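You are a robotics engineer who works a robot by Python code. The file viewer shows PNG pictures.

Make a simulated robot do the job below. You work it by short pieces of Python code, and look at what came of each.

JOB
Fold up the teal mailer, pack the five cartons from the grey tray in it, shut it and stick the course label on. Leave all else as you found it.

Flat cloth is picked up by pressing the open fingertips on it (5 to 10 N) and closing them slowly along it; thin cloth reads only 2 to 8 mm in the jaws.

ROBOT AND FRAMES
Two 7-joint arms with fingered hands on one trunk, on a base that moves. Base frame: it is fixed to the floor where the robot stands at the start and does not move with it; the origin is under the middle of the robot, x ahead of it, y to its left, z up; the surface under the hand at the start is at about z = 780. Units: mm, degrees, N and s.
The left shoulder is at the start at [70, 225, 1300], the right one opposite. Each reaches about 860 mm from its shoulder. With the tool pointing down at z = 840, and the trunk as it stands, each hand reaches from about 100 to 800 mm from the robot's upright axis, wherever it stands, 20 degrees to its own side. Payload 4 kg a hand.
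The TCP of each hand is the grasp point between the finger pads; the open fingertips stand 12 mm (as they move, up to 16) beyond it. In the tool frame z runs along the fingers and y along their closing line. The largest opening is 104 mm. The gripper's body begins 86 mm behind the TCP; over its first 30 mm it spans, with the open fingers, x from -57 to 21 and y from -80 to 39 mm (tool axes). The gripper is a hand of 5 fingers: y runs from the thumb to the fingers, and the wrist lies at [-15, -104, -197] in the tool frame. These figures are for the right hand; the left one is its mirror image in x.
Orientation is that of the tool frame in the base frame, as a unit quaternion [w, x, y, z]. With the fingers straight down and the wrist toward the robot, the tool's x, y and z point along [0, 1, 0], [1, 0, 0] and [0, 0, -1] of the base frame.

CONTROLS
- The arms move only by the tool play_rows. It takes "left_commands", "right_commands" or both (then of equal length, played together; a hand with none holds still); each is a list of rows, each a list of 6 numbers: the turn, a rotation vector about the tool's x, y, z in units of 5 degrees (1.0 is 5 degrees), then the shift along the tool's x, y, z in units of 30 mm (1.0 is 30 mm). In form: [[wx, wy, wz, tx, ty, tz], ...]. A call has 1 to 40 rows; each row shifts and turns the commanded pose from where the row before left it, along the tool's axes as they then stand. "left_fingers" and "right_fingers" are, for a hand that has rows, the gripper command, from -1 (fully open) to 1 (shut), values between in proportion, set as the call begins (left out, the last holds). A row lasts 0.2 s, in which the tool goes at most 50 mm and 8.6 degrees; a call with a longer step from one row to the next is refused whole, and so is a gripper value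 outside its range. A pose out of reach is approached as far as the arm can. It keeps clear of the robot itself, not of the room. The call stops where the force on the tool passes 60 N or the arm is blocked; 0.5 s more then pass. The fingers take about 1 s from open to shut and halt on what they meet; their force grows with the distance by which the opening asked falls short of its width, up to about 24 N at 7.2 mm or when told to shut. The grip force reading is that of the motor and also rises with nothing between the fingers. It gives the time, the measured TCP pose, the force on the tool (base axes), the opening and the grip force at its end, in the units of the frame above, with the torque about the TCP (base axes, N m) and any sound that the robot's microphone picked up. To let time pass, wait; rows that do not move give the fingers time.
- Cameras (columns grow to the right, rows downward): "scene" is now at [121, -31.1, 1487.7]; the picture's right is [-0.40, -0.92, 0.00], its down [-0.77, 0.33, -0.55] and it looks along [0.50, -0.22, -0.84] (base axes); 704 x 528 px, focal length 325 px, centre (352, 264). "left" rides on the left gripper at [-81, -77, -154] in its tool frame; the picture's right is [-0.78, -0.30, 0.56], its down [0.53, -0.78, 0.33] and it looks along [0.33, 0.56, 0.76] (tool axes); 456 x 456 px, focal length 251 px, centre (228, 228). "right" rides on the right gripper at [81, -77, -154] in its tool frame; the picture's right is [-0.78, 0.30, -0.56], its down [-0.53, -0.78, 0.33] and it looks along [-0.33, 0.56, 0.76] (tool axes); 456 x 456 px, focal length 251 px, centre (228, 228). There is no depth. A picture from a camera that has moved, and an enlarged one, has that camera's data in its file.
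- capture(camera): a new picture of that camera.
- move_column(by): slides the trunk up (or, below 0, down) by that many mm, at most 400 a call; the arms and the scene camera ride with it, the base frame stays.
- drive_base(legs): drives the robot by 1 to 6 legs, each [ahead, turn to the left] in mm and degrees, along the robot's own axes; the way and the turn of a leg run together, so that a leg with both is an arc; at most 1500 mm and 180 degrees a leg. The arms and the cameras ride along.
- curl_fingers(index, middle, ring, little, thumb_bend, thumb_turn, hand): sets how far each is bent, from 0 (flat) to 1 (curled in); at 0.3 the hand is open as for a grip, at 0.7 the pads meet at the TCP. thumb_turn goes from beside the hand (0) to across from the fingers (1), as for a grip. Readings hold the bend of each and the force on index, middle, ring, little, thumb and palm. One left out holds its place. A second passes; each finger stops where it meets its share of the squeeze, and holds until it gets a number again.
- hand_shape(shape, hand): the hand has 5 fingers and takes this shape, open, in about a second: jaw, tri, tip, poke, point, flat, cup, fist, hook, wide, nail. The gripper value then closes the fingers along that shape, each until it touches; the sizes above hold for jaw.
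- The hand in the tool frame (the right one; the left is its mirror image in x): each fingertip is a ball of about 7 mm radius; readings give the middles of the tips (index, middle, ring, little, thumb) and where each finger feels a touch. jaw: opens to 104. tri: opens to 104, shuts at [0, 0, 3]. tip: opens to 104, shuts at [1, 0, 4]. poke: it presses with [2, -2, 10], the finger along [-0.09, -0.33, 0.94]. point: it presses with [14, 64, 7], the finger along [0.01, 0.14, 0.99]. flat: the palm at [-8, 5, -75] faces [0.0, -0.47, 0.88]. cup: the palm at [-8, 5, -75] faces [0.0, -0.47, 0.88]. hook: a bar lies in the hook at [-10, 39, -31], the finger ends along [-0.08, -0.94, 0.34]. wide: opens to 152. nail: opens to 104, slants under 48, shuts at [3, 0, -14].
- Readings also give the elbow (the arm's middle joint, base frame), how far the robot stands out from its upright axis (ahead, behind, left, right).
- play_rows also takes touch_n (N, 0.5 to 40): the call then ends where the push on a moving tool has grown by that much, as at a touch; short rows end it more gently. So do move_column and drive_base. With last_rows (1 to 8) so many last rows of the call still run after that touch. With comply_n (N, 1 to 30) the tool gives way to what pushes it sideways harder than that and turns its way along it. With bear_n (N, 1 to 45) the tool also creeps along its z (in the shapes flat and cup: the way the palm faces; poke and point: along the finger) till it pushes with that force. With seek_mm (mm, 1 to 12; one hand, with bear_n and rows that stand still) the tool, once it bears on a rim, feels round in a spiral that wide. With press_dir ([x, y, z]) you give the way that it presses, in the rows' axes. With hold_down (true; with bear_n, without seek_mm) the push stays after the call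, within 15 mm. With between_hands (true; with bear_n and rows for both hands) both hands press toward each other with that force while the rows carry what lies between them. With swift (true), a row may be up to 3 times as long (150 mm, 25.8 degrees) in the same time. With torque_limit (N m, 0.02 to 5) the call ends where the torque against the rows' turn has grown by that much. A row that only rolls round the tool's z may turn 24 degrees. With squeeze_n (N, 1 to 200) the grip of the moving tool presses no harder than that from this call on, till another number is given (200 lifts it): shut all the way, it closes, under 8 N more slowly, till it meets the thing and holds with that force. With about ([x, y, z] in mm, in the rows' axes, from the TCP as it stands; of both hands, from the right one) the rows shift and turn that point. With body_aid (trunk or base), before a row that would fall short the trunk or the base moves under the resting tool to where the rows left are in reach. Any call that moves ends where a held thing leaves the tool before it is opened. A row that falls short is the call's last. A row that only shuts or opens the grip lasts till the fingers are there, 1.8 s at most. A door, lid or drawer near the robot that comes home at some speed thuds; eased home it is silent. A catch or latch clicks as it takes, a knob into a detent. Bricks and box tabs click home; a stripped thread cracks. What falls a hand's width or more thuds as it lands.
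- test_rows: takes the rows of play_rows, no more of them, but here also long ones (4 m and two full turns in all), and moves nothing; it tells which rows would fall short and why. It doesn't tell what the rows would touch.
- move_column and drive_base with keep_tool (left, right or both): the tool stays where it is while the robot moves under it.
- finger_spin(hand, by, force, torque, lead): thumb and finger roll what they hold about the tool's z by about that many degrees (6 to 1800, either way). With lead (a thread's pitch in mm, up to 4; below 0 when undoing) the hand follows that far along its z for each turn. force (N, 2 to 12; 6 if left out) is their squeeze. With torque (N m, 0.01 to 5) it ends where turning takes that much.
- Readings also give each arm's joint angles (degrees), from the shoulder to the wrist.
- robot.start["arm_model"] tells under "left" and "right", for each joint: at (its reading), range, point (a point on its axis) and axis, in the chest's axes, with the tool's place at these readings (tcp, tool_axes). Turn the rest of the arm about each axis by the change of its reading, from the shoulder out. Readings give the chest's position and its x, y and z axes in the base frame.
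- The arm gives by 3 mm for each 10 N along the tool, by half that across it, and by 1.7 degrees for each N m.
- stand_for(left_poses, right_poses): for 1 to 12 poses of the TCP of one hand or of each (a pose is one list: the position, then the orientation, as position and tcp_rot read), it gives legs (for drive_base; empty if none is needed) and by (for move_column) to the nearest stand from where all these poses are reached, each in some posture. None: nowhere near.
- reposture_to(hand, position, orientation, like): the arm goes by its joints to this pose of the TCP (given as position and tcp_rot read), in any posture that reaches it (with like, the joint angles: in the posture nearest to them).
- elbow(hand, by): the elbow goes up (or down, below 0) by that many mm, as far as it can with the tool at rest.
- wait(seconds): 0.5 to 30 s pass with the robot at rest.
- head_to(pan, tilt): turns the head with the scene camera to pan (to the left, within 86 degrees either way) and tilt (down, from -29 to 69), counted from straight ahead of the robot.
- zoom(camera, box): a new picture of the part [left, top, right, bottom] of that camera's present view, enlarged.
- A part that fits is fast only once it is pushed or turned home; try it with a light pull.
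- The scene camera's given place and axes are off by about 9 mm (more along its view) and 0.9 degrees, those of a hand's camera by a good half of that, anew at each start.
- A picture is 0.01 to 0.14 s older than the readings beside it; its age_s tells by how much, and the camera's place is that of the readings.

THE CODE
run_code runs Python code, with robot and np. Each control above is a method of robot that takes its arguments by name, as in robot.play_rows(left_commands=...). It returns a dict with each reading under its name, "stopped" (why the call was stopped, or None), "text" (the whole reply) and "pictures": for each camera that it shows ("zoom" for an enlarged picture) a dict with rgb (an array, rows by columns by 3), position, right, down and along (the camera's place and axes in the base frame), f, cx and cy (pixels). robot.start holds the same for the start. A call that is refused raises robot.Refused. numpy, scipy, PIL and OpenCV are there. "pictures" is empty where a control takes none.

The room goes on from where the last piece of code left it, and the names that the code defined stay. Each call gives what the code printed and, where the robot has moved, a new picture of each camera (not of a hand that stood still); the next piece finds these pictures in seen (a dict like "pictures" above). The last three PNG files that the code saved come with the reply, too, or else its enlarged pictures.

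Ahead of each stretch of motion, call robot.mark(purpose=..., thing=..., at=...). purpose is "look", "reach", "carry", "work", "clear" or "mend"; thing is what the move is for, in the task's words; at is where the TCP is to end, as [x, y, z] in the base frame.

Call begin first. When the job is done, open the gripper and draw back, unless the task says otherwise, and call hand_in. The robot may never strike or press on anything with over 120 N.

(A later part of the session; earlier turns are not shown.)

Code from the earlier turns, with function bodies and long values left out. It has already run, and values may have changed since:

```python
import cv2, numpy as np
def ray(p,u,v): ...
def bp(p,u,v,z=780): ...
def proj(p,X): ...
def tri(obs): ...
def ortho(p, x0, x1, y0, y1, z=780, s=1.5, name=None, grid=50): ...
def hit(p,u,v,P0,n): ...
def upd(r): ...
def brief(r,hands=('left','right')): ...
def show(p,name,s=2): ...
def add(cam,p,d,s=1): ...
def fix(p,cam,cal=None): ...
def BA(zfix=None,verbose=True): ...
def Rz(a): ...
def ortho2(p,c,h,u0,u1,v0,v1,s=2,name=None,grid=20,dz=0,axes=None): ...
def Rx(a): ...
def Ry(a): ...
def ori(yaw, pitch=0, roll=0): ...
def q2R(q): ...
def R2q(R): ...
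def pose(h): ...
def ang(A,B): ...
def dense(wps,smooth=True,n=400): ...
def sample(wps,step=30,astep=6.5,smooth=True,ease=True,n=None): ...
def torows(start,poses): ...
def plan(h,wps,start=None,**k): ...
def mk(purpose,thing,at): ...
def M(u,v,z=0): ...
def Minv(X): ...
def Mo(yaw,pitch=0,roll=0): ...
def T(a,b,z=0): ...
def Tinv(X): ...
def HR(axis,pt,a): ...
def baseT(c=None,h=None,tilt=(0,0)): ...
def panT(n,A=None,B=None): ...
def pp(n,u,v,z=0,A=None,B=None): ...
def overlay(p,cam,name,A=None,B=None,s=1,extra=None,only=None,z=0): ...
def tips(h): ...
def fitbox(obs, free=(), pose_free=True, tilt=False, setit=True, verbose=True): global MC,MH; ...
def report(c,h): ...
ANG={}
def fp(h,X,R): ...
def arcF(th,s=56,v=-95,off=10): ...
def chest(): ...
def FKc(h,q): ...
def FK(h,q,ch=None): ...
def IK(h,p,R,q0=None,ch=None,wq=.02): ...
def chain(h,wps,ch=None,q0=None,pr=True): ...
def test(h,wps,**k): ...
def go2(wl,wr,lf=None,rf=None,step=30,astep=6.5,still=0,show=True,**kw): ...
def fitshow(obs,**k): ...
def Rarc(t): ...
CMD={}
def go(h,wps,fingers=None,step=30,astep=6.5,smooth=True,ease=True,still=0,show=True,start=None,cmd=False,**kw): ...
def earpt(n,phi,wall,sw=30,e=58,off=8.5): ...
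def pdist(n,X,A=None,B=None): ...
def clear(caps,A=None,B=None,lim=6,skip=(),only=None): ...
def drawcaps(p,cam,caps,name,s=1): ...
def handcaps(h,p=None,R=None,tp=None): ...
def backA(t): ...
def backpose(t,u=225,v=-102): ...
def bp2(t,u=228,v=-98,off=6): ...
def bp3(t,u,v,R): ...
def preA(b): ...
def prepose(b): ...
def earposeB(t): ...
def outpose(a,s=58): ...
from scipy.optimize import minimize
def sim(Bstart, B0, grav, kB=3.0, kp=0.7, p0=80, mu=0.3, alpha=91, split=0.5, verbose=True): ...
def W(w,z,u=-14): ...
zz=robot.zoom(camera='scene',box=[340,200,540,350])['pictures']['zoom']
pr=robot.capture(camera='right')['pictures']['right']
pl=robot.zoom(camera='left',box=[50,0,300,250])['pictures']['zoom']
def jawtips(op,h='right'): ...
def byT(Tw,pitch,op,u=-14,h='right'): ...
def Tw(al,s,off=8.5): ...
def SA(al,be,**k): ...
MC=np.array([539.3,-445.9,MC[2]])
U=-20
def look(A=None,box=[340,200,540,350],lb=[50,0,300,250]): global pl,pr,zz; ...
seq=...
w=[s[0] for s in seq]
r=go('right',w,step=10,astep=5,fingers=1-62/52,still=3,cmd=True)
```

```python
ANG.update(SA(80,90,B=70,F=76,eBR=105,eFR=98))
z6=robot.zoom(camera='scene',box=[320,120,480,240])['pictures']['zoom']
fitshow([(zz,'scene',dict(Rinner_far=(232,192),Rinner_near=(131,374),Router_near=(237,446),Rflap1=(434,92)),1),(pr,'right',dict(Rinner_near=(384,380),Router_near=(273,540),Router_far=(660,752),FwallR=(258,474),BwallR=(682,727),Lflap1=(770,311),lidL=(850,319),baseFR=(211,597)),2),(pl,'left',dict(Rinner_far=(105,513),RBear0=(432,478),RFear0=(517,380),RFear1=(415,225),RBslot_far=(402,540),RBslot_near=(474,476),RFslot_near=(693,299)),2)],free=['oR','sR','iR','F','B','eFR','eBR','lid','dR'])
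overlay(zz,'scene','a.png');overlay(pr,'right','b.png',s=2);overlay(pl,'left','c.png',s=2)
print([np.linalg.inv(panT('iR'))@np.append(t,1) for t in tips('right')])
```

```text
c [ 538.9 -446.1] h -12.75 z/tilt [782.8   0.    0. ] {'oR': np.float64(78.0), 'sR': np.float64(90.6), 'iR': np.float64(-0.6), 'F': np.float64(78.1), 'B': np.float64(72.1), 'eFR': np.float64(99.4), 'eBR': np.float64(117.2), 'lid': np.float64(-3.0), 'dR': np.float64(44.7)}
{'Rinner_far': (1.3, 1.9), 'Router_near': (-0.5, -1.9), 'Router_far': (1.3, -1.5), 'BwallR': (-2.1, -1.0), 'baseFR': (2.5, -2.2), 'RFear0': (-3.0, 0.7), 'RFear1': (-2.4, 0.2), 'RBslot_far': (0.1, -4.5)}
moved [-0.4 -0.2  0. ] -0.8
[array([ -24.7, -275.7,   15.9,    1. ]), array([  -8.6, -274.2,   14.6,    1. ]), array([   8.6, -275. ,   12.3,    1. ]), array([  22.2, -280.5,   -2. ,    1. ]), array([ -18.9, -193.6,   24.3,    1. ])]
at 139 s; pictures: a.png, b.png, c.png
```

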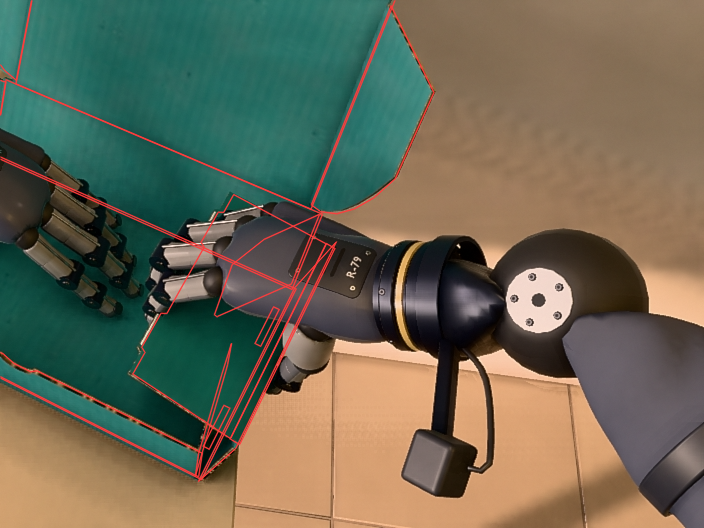

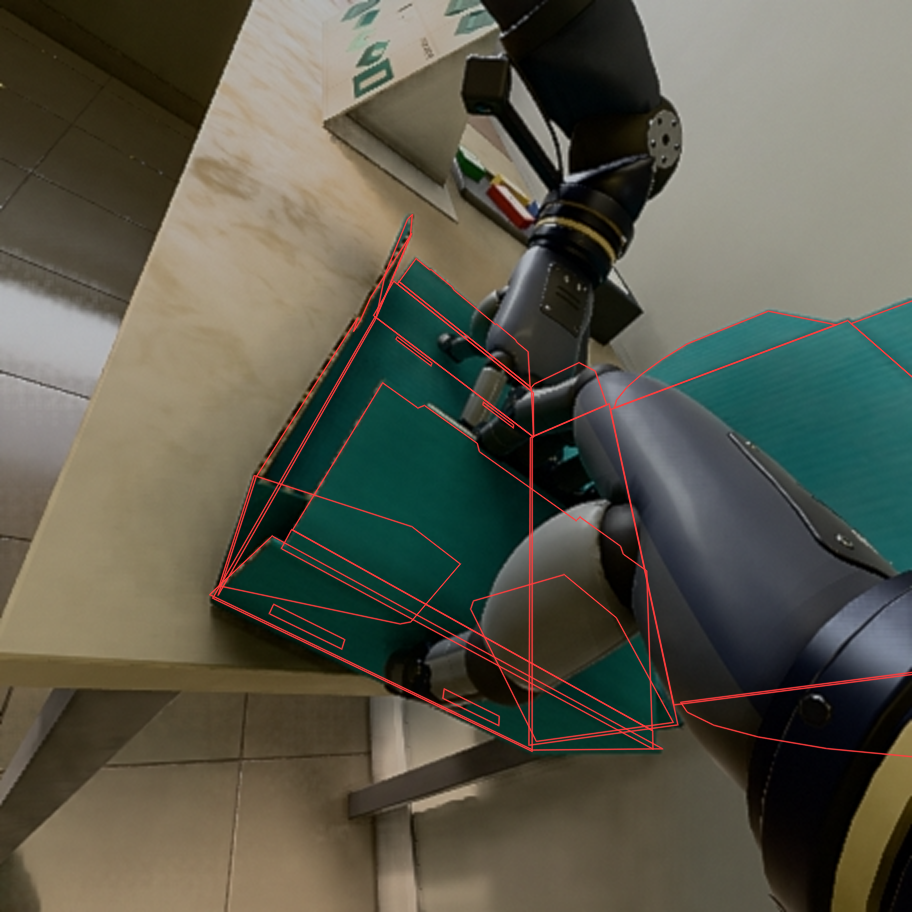

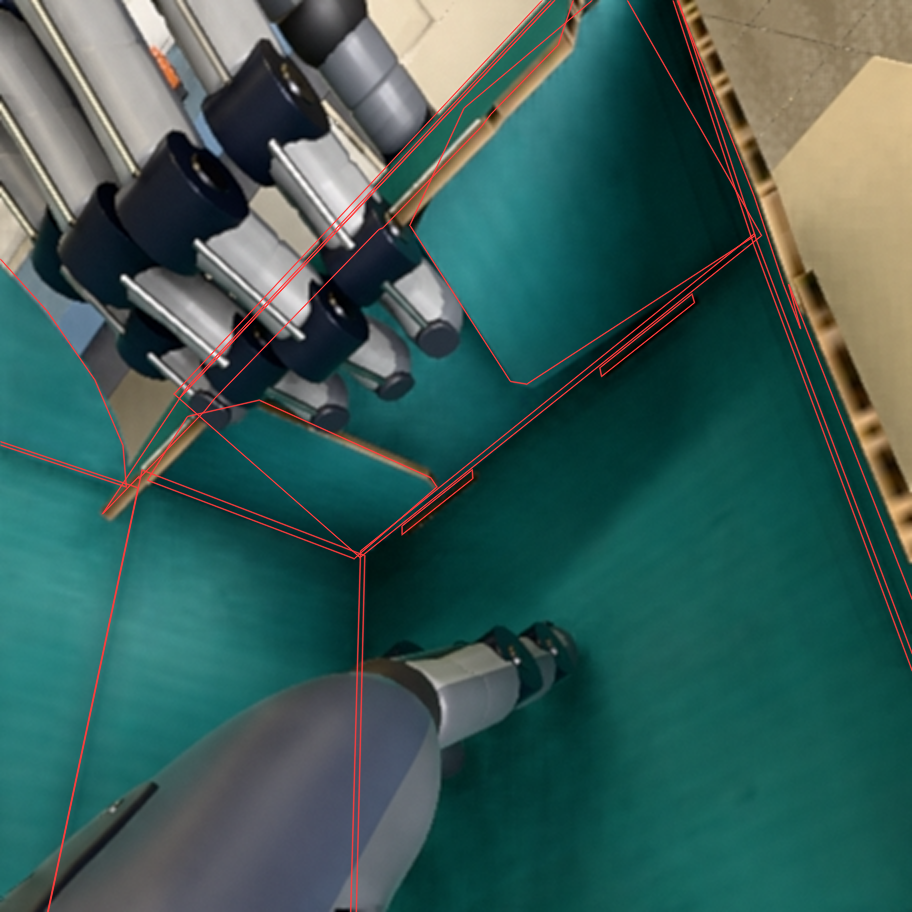

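```python
def sim2(steps,Bstart,B0,grav,kB=3.0,kp=0.7,p0=80,mu=0.3,x0=None,fB=0):
    top=np.array([(e,np.interp(e,[0,52.5,77],[68.5,65.5,52.8])) for e in list(np.linspace(0,52.5,12))+list(np.linspace(56,77,7))])
    def pts(B,ph):
        b=np.radians(B);p=np.radians(ph);e,s=top.T
        n=e*np.sin(p);w=3-e*np.cos(p)
        return np.stack([81.5+s*np.cos(b)-n*np.sin(b),w+.6,s*np.sin(b)+n*np.cos(b)],1)
    def geo(beta,al):
        b1=min(beta,90);a=np.radians(al);H1=71.8*np.array([-np.cos(a),np.sin(a)]);a2=a+np.radians(b1);d1=np.array([-np.cos(a2),np.sin(a2)]);H2=H1+6.4*d1;a3=a+np.radians(beta)
        d=np.array([-np.cos(a3),np.sin(a3)]);return H1,d1,H2,d
    nn=lambda d:np.array([d[1],-d[0]])
    def pen(B,ph,beta,al):
        X=pts(B,ph);H1,d1,H2,d=geo(beta,al);g=np.minimum((X[:,1:]-H2)@nn(d),(X[:,1:]-H1)@nn(d1))-1.3
        return np.where(X[:,0]<79,np.maximum(-g,0),0),X
    x=np.array([Bstart,p0] if x0 is None else x0,float);out=[];N=0;prev=steps[0]
    for al,beta in steps:
        xs=x.copy()
        for it in range(3):
            p,X=pen(*x,beta,al);k=int(np.argmax(p)) if p.max()>0 else 11
            X0=pts(*xs)[k];_,_,Hp,dp=geo(prev[1],prev[0]);s0=(X0[1:]-Hp)@dp
            def E(y):
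                p,X=pen(*y,beta,al);_,_,H2,d=geo(beta,al)
                sl=np.hypot(X[k,0]-X0[0],(X[k,1:]-H2)@d-s0)
                return (.5*kB*(y[0]-B0)**2+.5*kp*(y[1]-p0)**2+fB*abs(y[0]-xs[0]))*np.pi/180+grav*np.sin(np.radians(y[0])+.04)+.5*30*p.max()**2+mu*N*np.sqrt(sl**2+1e-4)+50*max(y[0]-92,0)**2
            x=minimize(E,x,method='Nelder-Mead',options=dict(xatol=1e-3,fatol=1e-6,initial_simplex=[x,x+[.7,0],x+[0,.7]])).x
            N=.5*N+.5*30*pen(*x,beta,al)[0].max()
        prev=(al,beta);out.append((al,beta,x[0],x[1],N))
    return np.array(out)
def lin(a,b): n=int(max(abs(a[0]-b[0]),abs(a[1]-b[1])));return [tuple(x) for x in np.linspace(a,b,n+1)]
for kw in(dict(kp=.7,kB=3),dict(kp=.4,kB=3,fB=8),dict(kp=.4,kB=4,fB=10,mu=.5)):
    base=dict(Bstart=64,B0=64+58*.4/kw['kB'],grav=58,**kw);print(kw)
    print(' stage A',sim2(lin((60,60),(93,60)),**base)[-1],' now',sim2(lin((60,58),(84,58))+lin((84,58),(84,80))+lin((84,80),(78,90)),**base)[-1])
    for nm,stp in(('a=90',lin((60,58),(90,58))+lin((90,58),(90,140))),('a=78 first',lin((60,58),(78,58))+lin((78,58),(78,125))+lin((78,125),(90,145)))):
        o=sim2(stp,**base);print(' ',nm);print(o[30::9].T)
```

```text
{'kp': 0.7, 'kB': 3}
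 stage A [ 93.   60.   67.1 110.3   1. ]  now [ 78.   90.   76.1 104.9   1.8]
  a=90
[[ 90.   90.   90.   90.   90.   90.   90.   90.   90.   90. ]
 [ 58.   66.   75.   84.   93.  102.  111.  120.  129.  138. ]
 [ 65.8  68.   71.8  77.8  84.8  84.1  84.1  84.1  84.1  84.1]
 [104.2 108.4 114.  119.5 120.   92.8  92.5  92.1  91.6  90.9]
 [  0.7   1.1   1.7   2.5   2.2   0.9   0.9   0.9   0.8   0.8]]
  a=78 first
[[ 78.   78.   78.   78.   78.   78.   78.   81.6  87. ]
 [ 69.   78.   87.   96.  105.  114.  123.  131.  140. ]
 [ 66.   68.5  73.2  79.6  85.9  86.9  88.8  87.9  84.4]
 [ 90.8  97.2 104.3 108.8 106.3  83.4  56.4  64.5  75.9]
 [  0.4   0.9   1.5   2.    1.5  13.7  17.5   3.1   1.5]]
{'kp': 0.4, 'kB': 3, 'fB': 8}
 stage A [ 93.   60.   66.  111.    0.7]  now [ 78.   90.   71.3 114.    1.7]
  a=90
[[ 90.   90.   90.   90.   90.   90.   90.   90.   90.   90. ]
 [ 58.   66.   75.   84.   93.  102.  111.  120.  129.  138. ]
 [ 64.9  65.9  68.8  74.7  84.3  92.   92.   84.1  84.1  84.1]
 [104.7 109.8 117.3 126.9 136.1 130.7 113.   92.5  92.2  91.7]
 [  0.5   0.8   1.4   2.5   4.    6.7   5.4   0.7   0.8   0.8]]
  a=78 first
[[ 78.   78.   78.   78.   78.   78.   78.   81.6  87. ]
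 [ 69.   78.   87.   96.  105.  114.  123.  131.  140. ]
 [ 64.   64.8  68.5  75.6  86.3  92.3  92.1  92.   84.2]
 [ 91.9 100.3 110.9 121.9 129.9 120.5  66.5  48.4  80.7]
 [  0.3   0.7   1.3   2.4   3.2  43.4  52.1  15.8   1.3]]
{'kp': 0.4, 'kB': 4, 'fB': 10, 'mu': 0.5}
 stage A [ 93.   60.   66.2 110.9   1.1]  now [ 78.   90.   72.1 112.4   5.1]
  a=90
[[ 90.   90.   90.   90.   90.   90.   90.   90.   90.   90. ]
 [ 58.   66.   75.   84.   93.  102.  111.  120.  129.  138. ]
 [ 65.   66.3  69.3  74.9  83.8  92.1  92.7  94.1  95.4  84.6]
 [104.6 109.6 116.8 125.9 135.8 142.  142.9 144.8 144.5  92.8]
 [  0.7   1.4   2.9   6.4  12.1  55.9 235.2 413.2 617.5   0.7]]
  a=78 first
[[ 78.   78.   78.   78.   78.   78.   78.   81.6  87. ]
 [ 69.   78.   87.   96.  105.  114.  123.  131.  140. ]
 [ 64.   65.5  69.4  76.1  86.   92.2  93.   94.2  83.9]
 [ 91.9  99.8 109.6 119.7 128.8 132.1 133.3 123.3  86.5]
 [  0.5   1.5   3.6   7.1   9.8 107.3 325.6 402.8   2.3]]
at 139 s; pictures: none, as the robot has not moved
```

```python
MC=np.array([539.2,-446.0,MC[2]]);MH=-12.2
w=[byT(Tw(76,48,6),22,104,U),byT(Tw(76,48,6),42,104,U),byT(Tw(82,40,6),58,104,U)]
mk('mend','teal mailer right side wall',w[-1][0])
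r=go('right',w,step=14,astep=6,fingers=-1,still=1,cmd=True);print([Minv(t) for t in tips('right')],r['left_finger forces'])
look(SA(82,60,B=65,F=75,eBR=88,eFR=88))
```

```text
t 141.1 stopped: None
right p [ 495.9 -547.8  873.4] q [0.052, 0.095, 0.87, 0.482] F [-0.5, -1.9, 0.6] T [-0.15, 0.03, -0.04] w 93.7 ff [0.0, 0.1, 0.0, 0.0, 2.7, 0.0] J [7.0, 19.6, -18.1, 72.4, 126.3, -61.5, -110.6]
{'left_still pressing with': 26, 'left_touch': [None, [11.8, 98.1, -7.0], None, None, [-1.5, -84.6, -11.7]], 'right_touch': [None, None, None, None, [0.2, -52.3, 7.1]], "right joints allow a turn about the tool's z of": [100.0, -100.0]}
 rows 10 err [-1.1 -1.1  1.6] 0.2
[array([-26.9, -74.4, 138.5]), array([ -9.9, -75. , 138.4]), array([  8.1, -77.8, 140.4]), array([ 22.7, -94.5, 149.1]), array([ -21.4, -136.7,   42.2])] [0.1, 11.6, 0.0, 0.0, 12.9, 0.1]
at 142 s; pictures: scene, right, a.png, b.png, c.png
```

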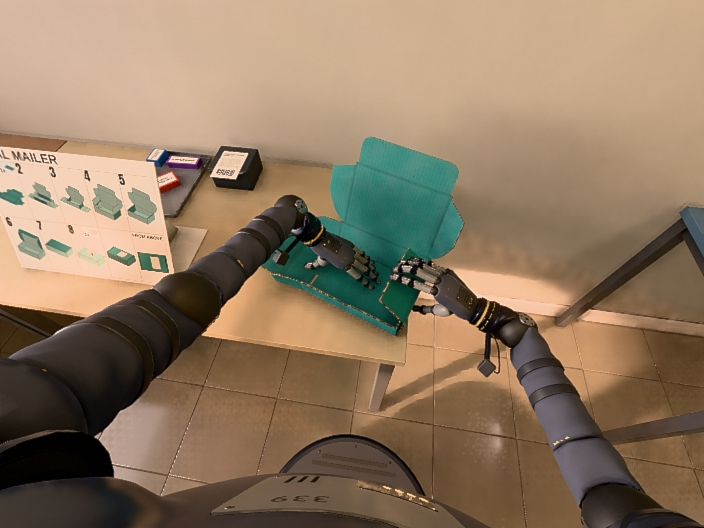

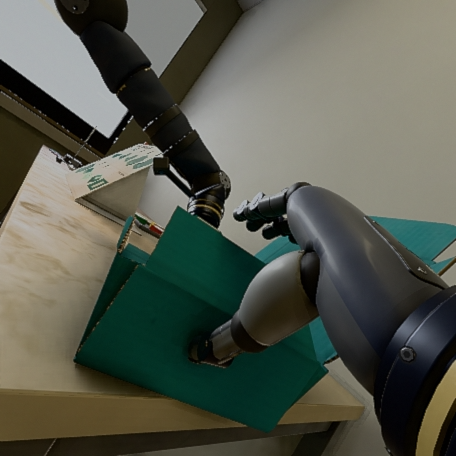

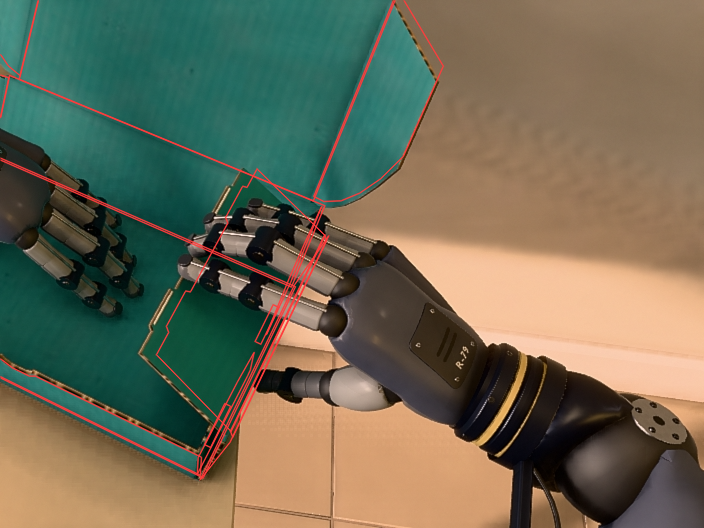

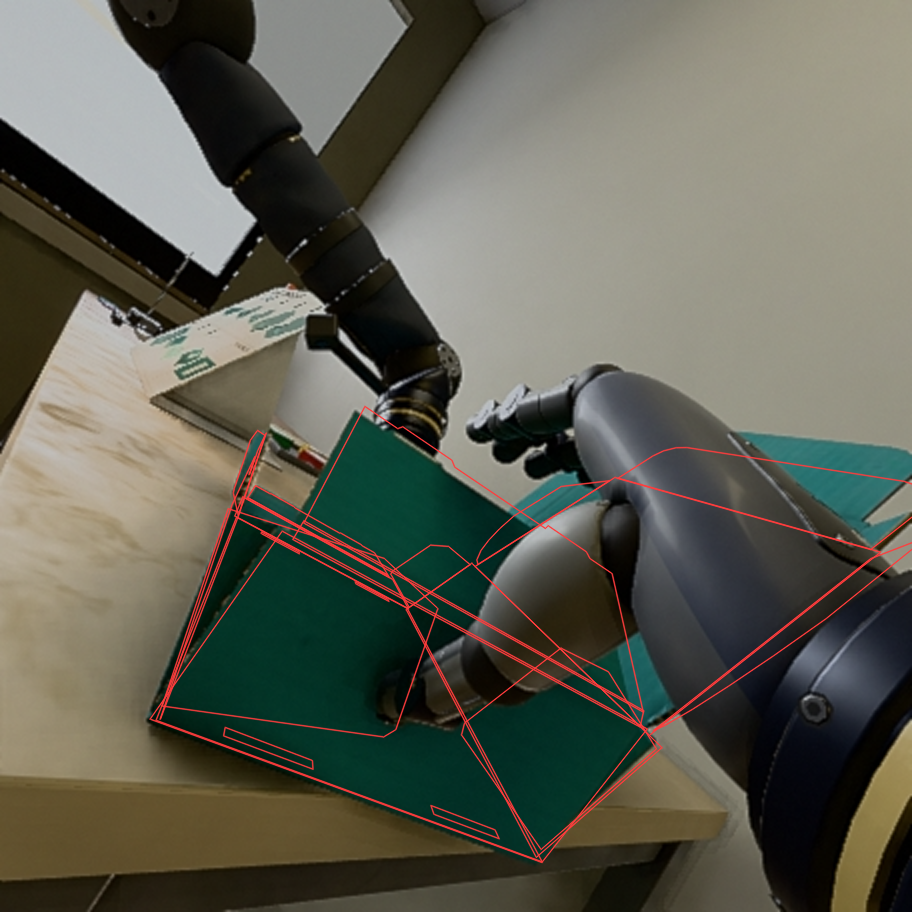

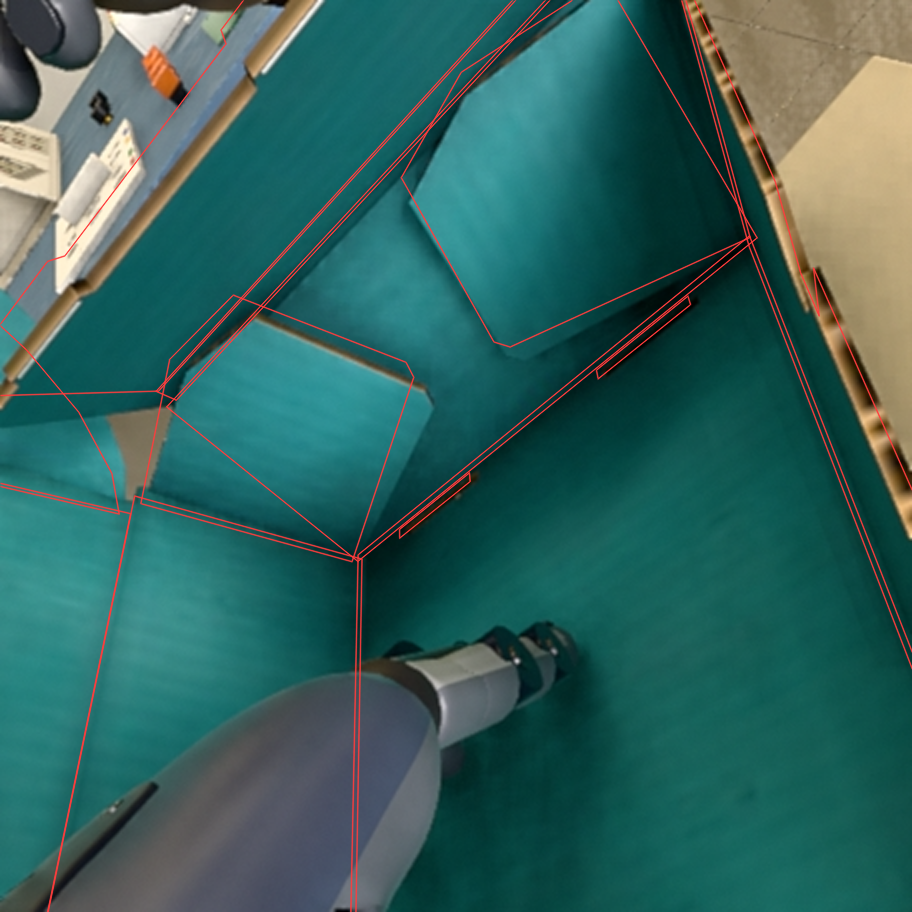

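```python
def rep(w,op,A):
    tp=jawtips(op);X=w[0]+w[1]@tp[1];Y=np.linalg.inv(panT('iR',A))@np.append(X,1)
    print(np.round(Minv(X)),'s_i %.0f gap %.0f'%(-Y[1]-203.7,-Y[2]-9.7),clear(handcaps('right',*w,tp),A,lim=3))
seq=[(byT(Tw(a,s,5.5),p,46,U),46,SA(a,b,B=B,F=79,eBR=105,eFR=92)) for a,s,p,b,B in((87,57,55,64,69),(88,56,42,72,72),(89,56,27,88,78),(90,56,12,106,84))]
for s in seq: rep(*s)
w=[s[0] for s in seq]
mk('work','teal mailer right side wall',w[-1][0])
rows=torows(CMD['right'],[w[0],w[0]]+sample(w,step=10,astep=5))+[[0.]*6]*2
r=upd(robot.play_rows(right_commands=rows,right_fingers=1-46/52));CMD['right']=w[-1];brief(r,('right',))
print([Minv(t) for t in tips('right')],r['left_finger forces'],r['right_fingertips'])
look(SA(90,104,B=82,F=80,eBR=110,eFR=92))
```

```text
[ -9. -98. 104.] s_i 38 gap 3 {'thumb-oR': -4, 'f1d-iR': 3}
[ -9. -87.  94.] s_i 42 gap -4 {'thumb-oR': -4, 'f0d-iR': -4, 'f1d-iR': -4, 'f2d-iR': 0}
[ -9. -77.  81.] s_i 46 gap -5 {'thumb-eFR': 2, 'thumb-oR': -4, 'thumb-sR': 2, 'f0d-iR': -5, 'f1d-iR': -5, 'f2d-iR': -1}
[ -9. -71.  66.] s_i 50 gap -3 {'thumb-eFR': 1, 'thumb-oR': -4, 'thumb-sR': -1, 'f0d-iR': -3, 'f1d-iR': -3, 'f2d-iR': 1}
t 144.4 stopped: stopped in row 8 (right hand): the held thing left the tool; the commanded pose is now the measured one
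right p [ 495.7 -550.1  860.5] q [0.034, 0.102, 0.938, 0.331] F [-1.1, -0.6, 1.0] T [0.03, 0.0, 0.01] w 62.1 ff [1.8, 0.0, 0.0, 0.0, 1.6, 0.1] J [10.5, 29.5, -30.0, 84.8, 110.4, -45.5, -88.8]
{'left_still pressing with': 26, 'left_touch': [None, [11.5, 98.5, -6.7], None, None, [-1.2, -85.1, -11.9]], 'right_touch': [[10.1, 29.6, 12.1], None, None, None, [-0.4, -33.4, 7.2]], "right joints allow a turn about the tool's z of": [30.0, -140.0], 'stopped in row 8 (right hand)': 'the held thing left the tool; the commanded pose is now the measured one'}
[array([-26.3, -88.4,  91.1]), array([ -8.9, -85.1,  94.4]), array([  8.2, -86.8,  95.4]), array([ 21.9, -93.2, 107.3]), array([ -20.1, -139.3,   50. ])] [0.0, 11.5, 0.0, 0.0, 12.9, 0.1] [[5.9, 26.0, 3.7], [-11.5, 30.6, 3.2], [-28.6, 30.0, 1.3], [-42.3, 32.6, -12.0], [-0.6, -39.5, 3.8]]
at 145 s; pictures: scene, right, a.png, b.png, c.png
```

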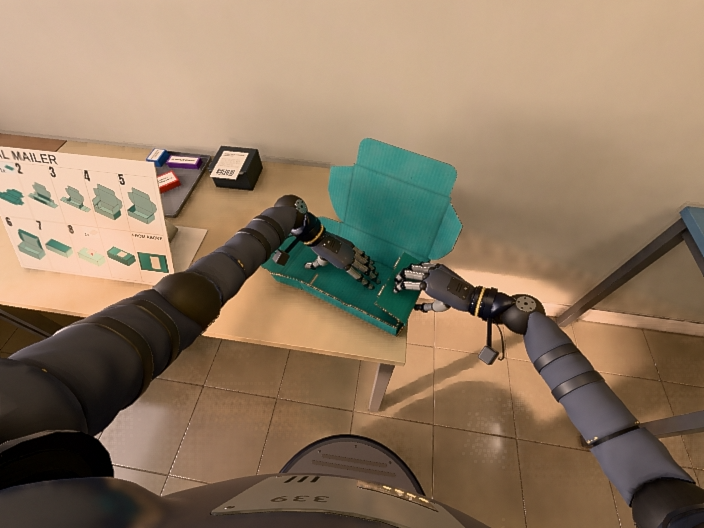

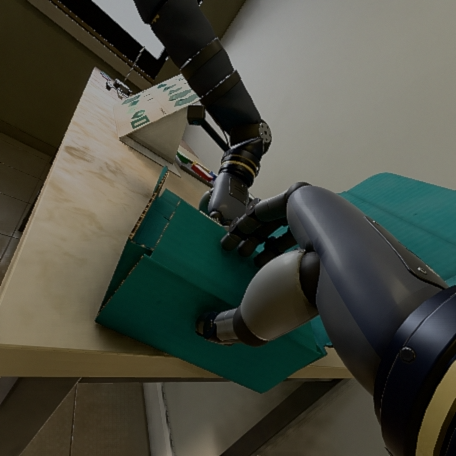

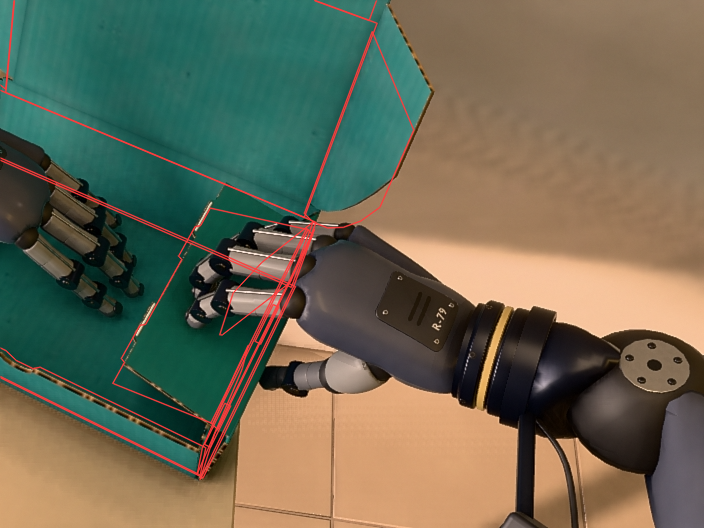

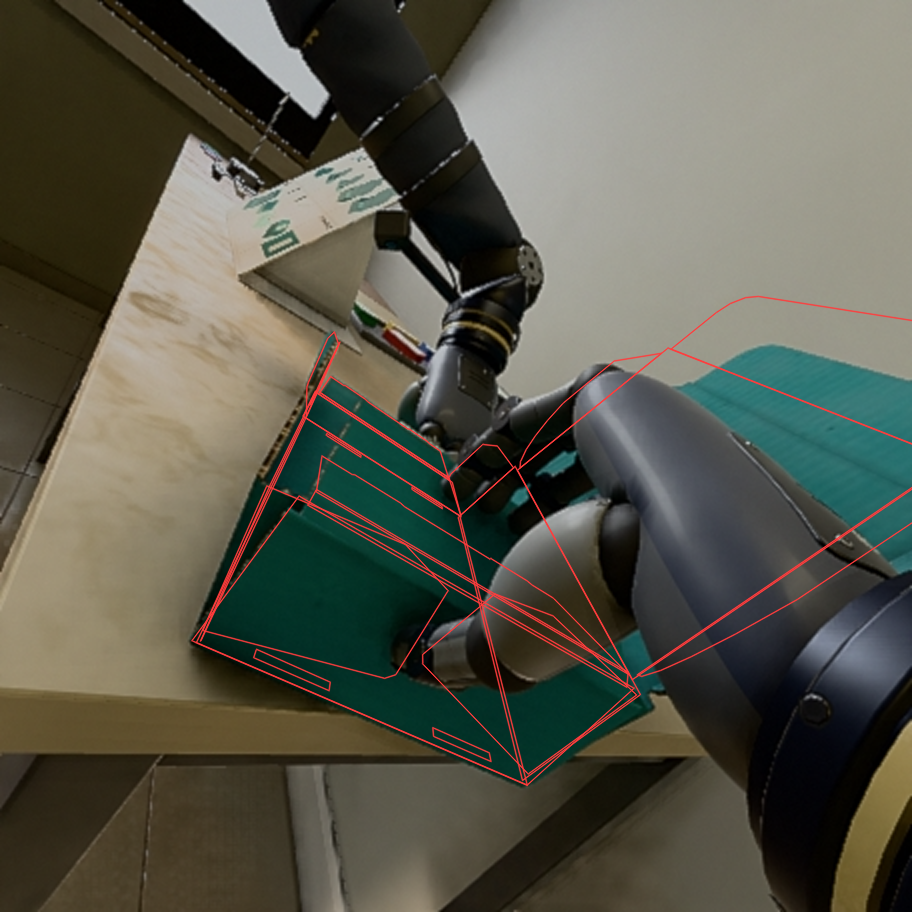

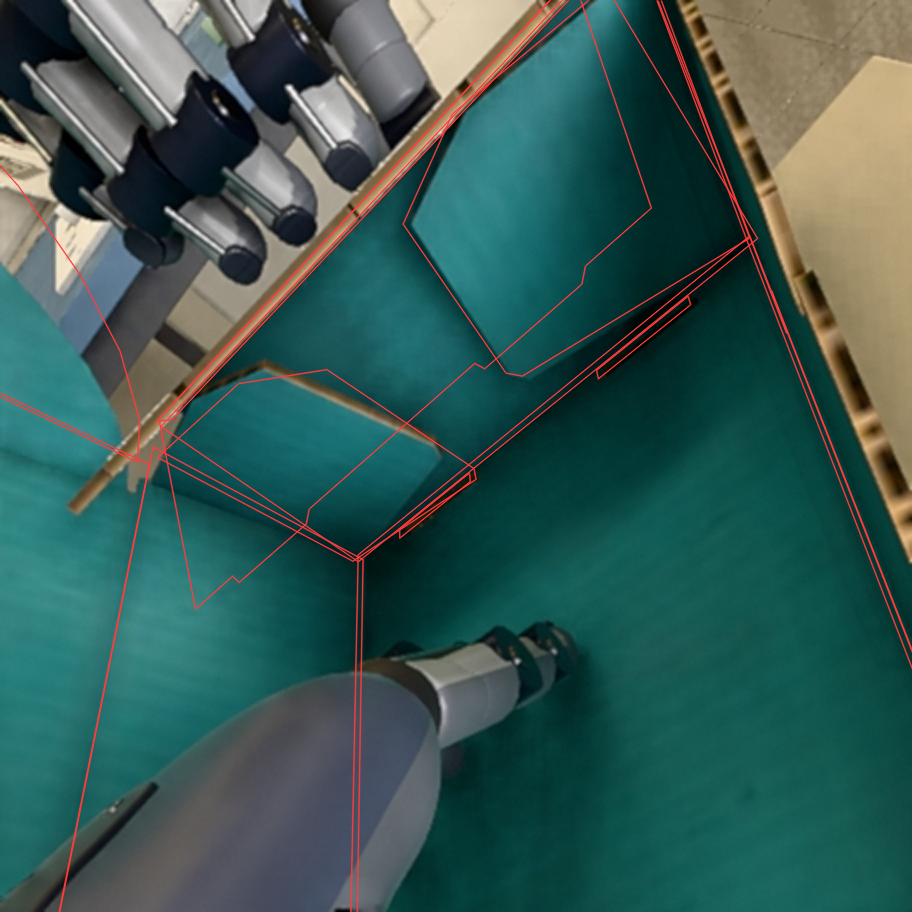

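```python
def byTy(T2,pitch,ty,u=U):
    R=Mo(90,pitch);return (W(T2[0],T2[1],u)-R@np.array([0,ty,3.5]),R)
w=[byTy((-10,53),30,-35),byTy((-8,54),18,-35),byTy((-7,54),6,-35)]
print([Minv(x[0]+x[1]@np.array([-11,26,4])) for x in w])
mk('work','teal mailer right side wall',w[-1][0])
r=go('right',w,step=8,astep=4.5,fingers=1-38/52,still=2)
print([Minv(t) for t in tips('right')],r['left_finger forces'],r['right_fingertips'])
look(SA(90,112,B=84,F=84,eBR=105,eFR=90))
```

```text
[array([ -9. , -82.4,  83.1]), array([ -9. , -75.3,  72.4]), array([ -9. , -71.8,  59.9])]
t 147.0 stopped: None
right p [ 500.3 -532.9  860.3] q [0.008, 0.106, 0.992, 0.07] F [-0.7, -0.8, 26.2] T [0.48, 0.15, -0.01] w 33.3 ff [25.8, 1.5, 0.1, 0.0, 2.9, 0.1] J [29.6, 31.9, -50.8, 93.1, 66.3, -50.5, -34.8]
{'left_mean force': [-1.93, 3.92, 25.85], 'left_still pressing with': 26, 'left_touch': [None, [12.3, 98.4, -7.8], None, None, [0.2, -85.0, -12.0]], 'right_mean force': [-1.65, -1.68, 25.38], 'right_touch': [[9.8, 13.6, 10.4], [-6.9, 14.2, 11.1], None, None, [0.3, -31.9, 4.0]], "right joints allow a turn about the tool's z of": [110.0, -160.0]}
 rows 11 err [ 1.4  4.7 16.4] 2.1
[array([-25.8, -78.7,  77. ]), array([ -8.3, -77.2,  76.9]), array([  8.2, -81.1,  78.6]), array([ 22.5, -80.8,  90.9]), array([ -19.2, -130.7,   69.2])] [0.0, 11.9, 0.1, 0.1, 13.7, 0.1] [[6.1, 14.2, 2.5], [-11.4, 15.7, 2.8], [-27.9, 12.1, 0.6], [-42.2, 14.1, -11.5], [-0.5, -38.3, 2.9]]
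at 147 s; pictures: scene, right, a.png, b.png, c.png
```

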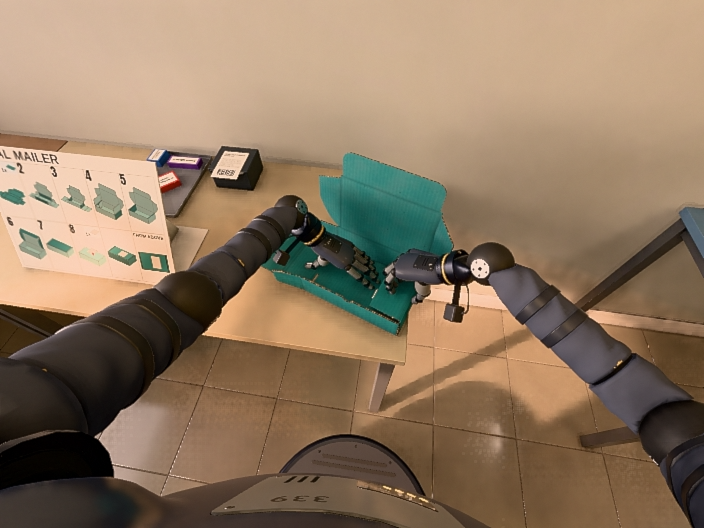

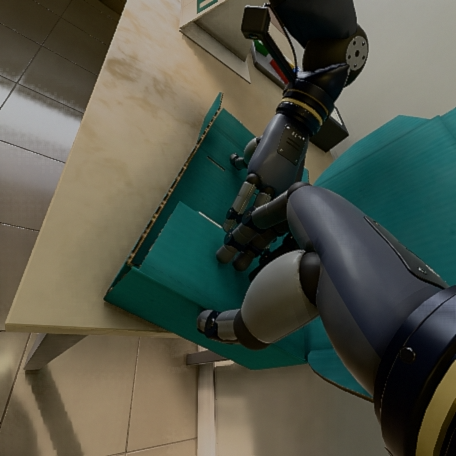

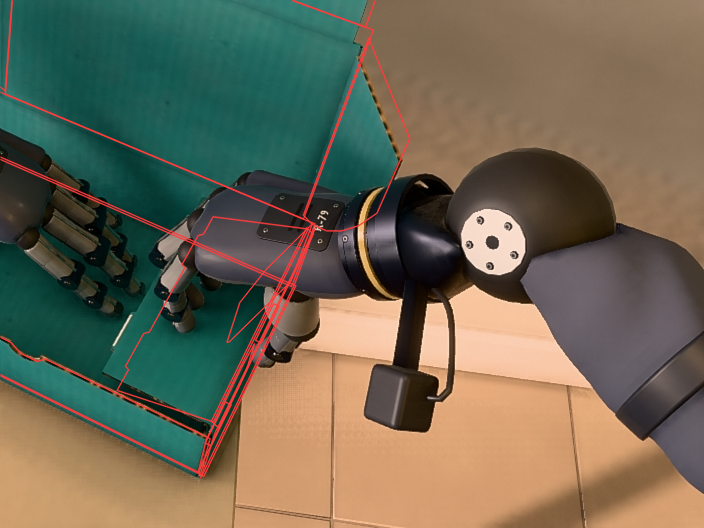

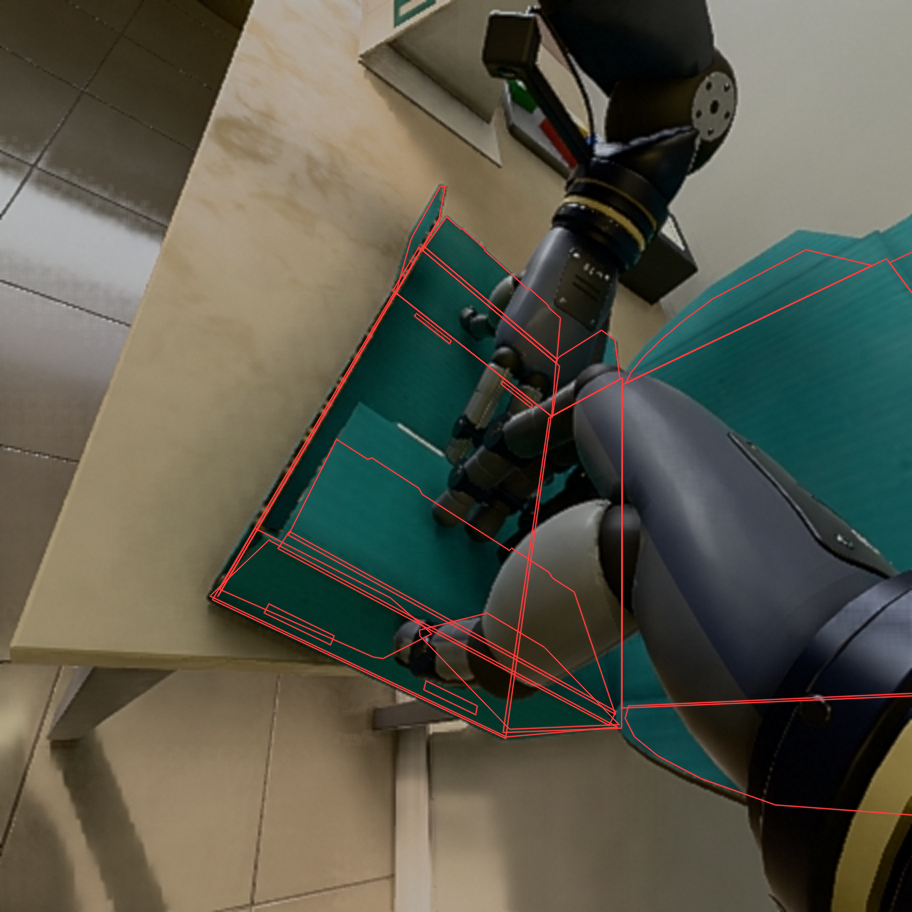

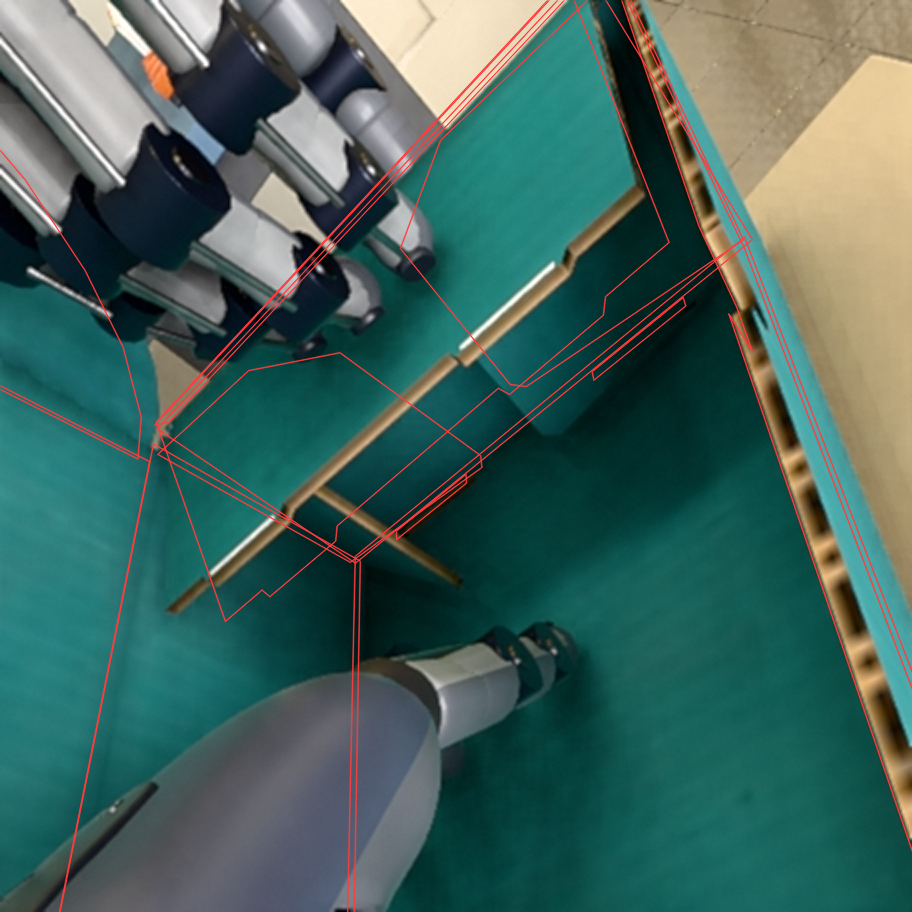

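```python
ti=np.array([6.1,14.5,3.0])
R=Mo(90,17);w=[(M(-26,-81,78.0)-R@ti,R)]
mk('mend','teal mailer right side wall',w[-1][0])
r=go('right',w,step=6,astep=4,still=8,cmd=True)
print([Minv(t) for t in tips('right')],r['left_finger forces'],r['right_fingertips'])
look(SA(90,92,B=85,F=84,eBR=125,eFR=100))
```

```text
t 149.7 stopped: None
right p [ 499.7 -536.2  861. ] q [0.014, 0.107, 0.983, 0.148] F [-0.9, -2.5, 2.7] T [-0.01, 0.02, -0.04] w 31.9 ff [1.3, 0.1, 0.0, 0.0, 2.8, 0.1] J [24.7, 34.1, -47.2, 92.8, 77.1, -43.2, -46.6]
{'left_mean force': [-3.71, 4.13, 27.64], 'left_still pressing with': 26, 'left_touch': [None, [11.4, 98.0, -9.0], None, None, [-0.9, -85.3, -12.0]], 'right_mean force': [-0.68, -2.64, 2.17], 'right_touch': [[9.2, 16.4, 12.5], None, None, None, [0.1, -30.7, 4.7]], "right joints allow a turn about the tool's z of": [100.0, -160.0]}
 rows 13 err [ 0.2 -0.8  1.6] 0.3
[array([-25.6, -81.4,  78.8]), array([ -8.4, -78.4,  79.8]), array([  8.4, -84.9,  81.1]), array([ 22.7, -86.6,  93.2]), array([ -19.5, -130.5,   64.3])] [0.0, 12.9, 0.1, 0.0, 14.9, 0.1] [[6.1, 14.6, 3.9], [-11.1, 17.8, 3.8], [-27.9, 12.1, 0.6], [-42.2, 14.1, -11.5], [-0.2, -36.6, 3.3]]
at 150 s; pictures: scene, right, a.png, b.png, c.png
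```

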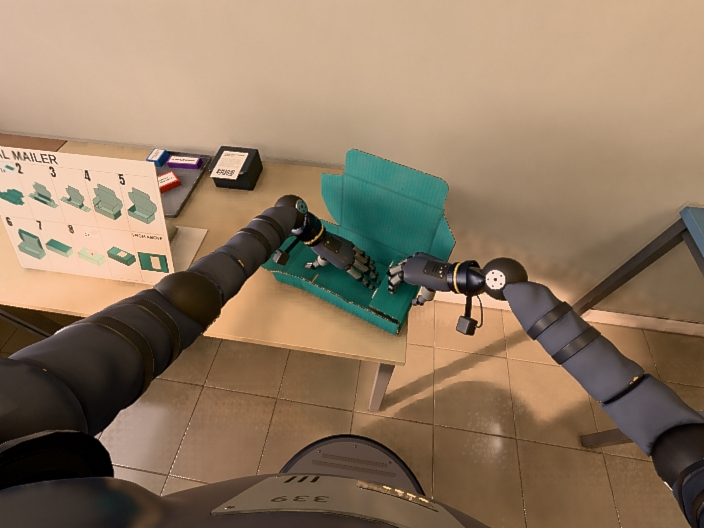

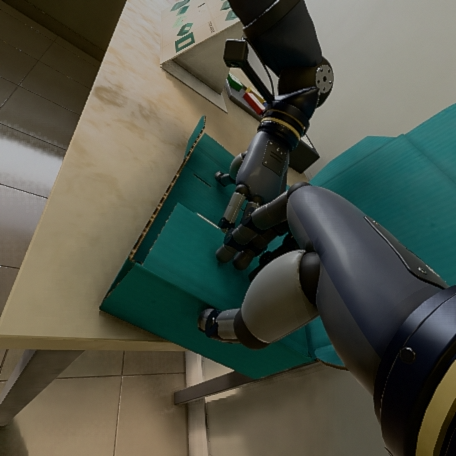

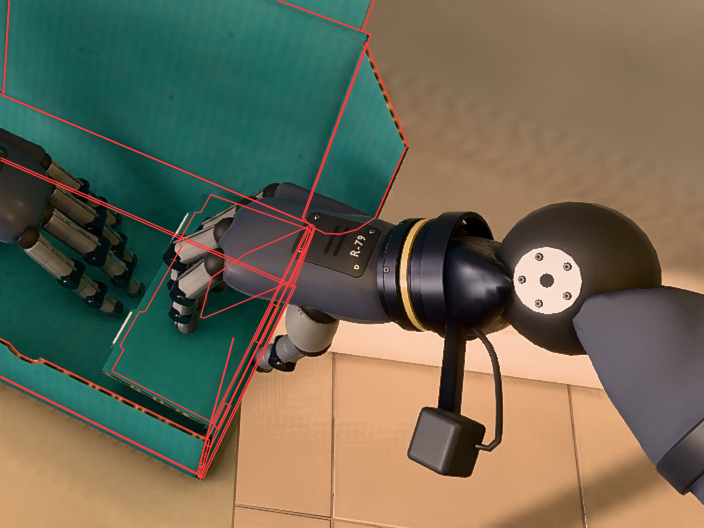

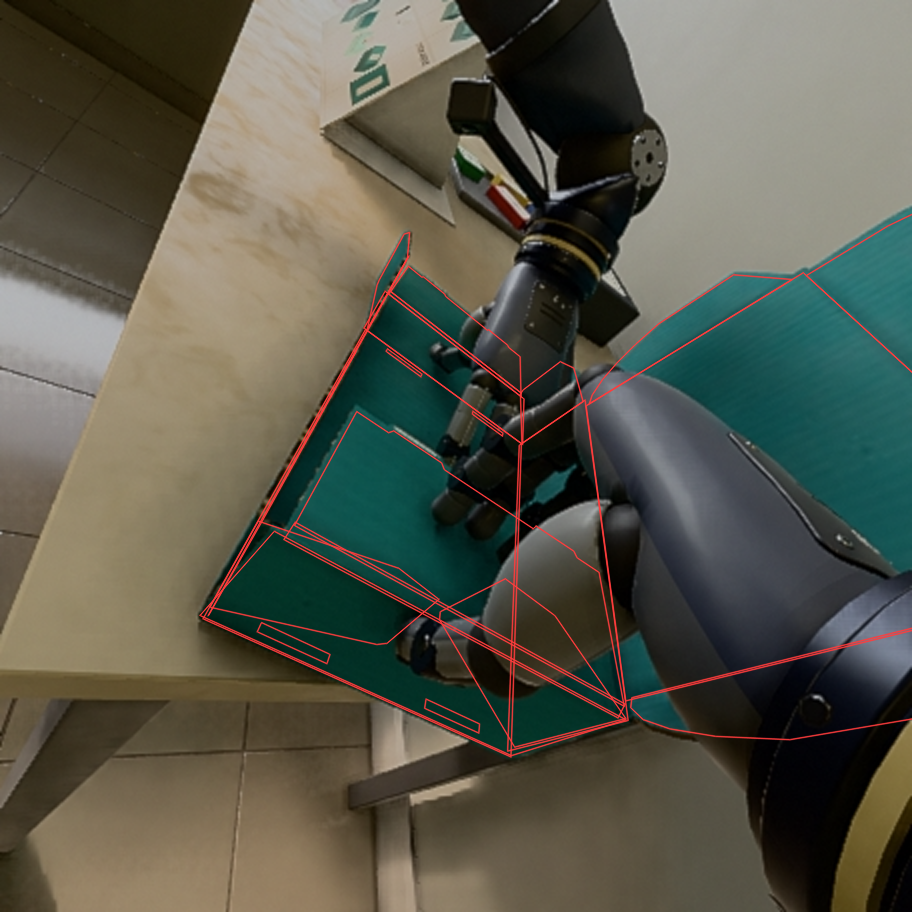

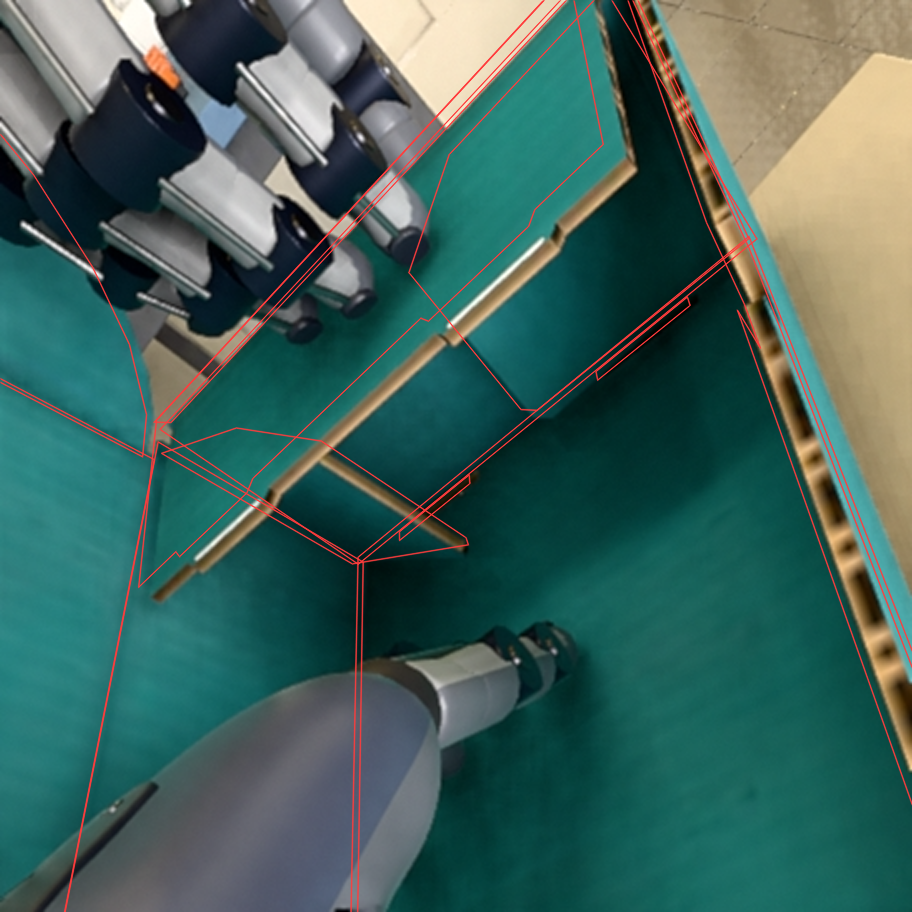

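```python
ANG.update(oR=92,sR=86,iR=2,B=85,F=84,eBR=127,eFR=102,lid=3,dR=44)
p,R=pose('left');print(Minv(p),[Minv(t) for t in tips('left')])
q=p+Rz(MH)@np.array([3,-76,0])
print(clear(handcaps('left',q,R),dict(ANG,eBR=102),lim=10,skip=('base','oL')))
test('left',[(q,R)])
mk('mend','teal mailer right back ear',q)
rows=[[0.]*6]*2+plan('left',[(q,R)],step=9)+[[0.]*6]
r=upd(robot.play_rows(left_commands=rows,bear_n=10,hold_down=True));brief(r);print([Minv(t) for t in tips('left')])
look(dict(ANG,eBR=102),lb=[100,0,456,356])
```

```text
[ -4.7  69.  -10.3] [array([  0.6, -19.3,   7.1]), array([ 22.8, -25.7,   4. ]), array([ 40.6, -11.4,   6.5]), array([55.5,  7.6, 21.9]), array([-20.2, 153.6,   4.8])]
{'f0d-eFR': 8, 'f0d-eBR': 4, 'f1d-eBR': 1, 'f1p-iR': 9, 'f2p-iR': 9}
every row is in reach
t 152.8 stopped: None
left p [ 538.2 -445.3  776. ] q [0.016, 1.0, -0.01, 0.007] F [4.8, 11.2, 9.4] T [-0.44, -0.03, 0.6] w 157.5 ff [0.0, 19.2, 0.0, 0.0, 2.9, 0.0] J [38.8, 5.5, -39.0, 46.9, 67.3, -71.2, -87.0]
right p [ 501.9 -536.1  863.1] q [0.014, 0.108, 0.983, 0.148] F [-2.6, -7.2, 7.5] T [0.05, 0.1, 0.01] w 36.6 ff [7.9, 0.0, 0.0, 0.0, 6.0, 0.0] J [24.7, 34.3, -47.0, 93.2, 77.3, -43.3, -46.4]
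{'left_still pressing with': 10, 'left_touch': [None, [11.2, 94.3, -6.8], None, None, [1.2, -84.2, -10.6]], 'right_touch': [[9.3, 11.4, 10.9], None, None, None, [0.4, -35.2, 4.7]], "left joints allow a turn about the tool's z of": [20.0, -90.0]}
[array([  6.1, -87.4,  11.6]), array([ 30.5, -88.1,   4.4]), array([ 45.9, -78.7,  10.8]), array([ 60.4, -59.2,  26. ]), array([-17.2,  83.4,   6.1])]
at 153 s; pictures: scene, right, left, a.png, b.png, c.png
```

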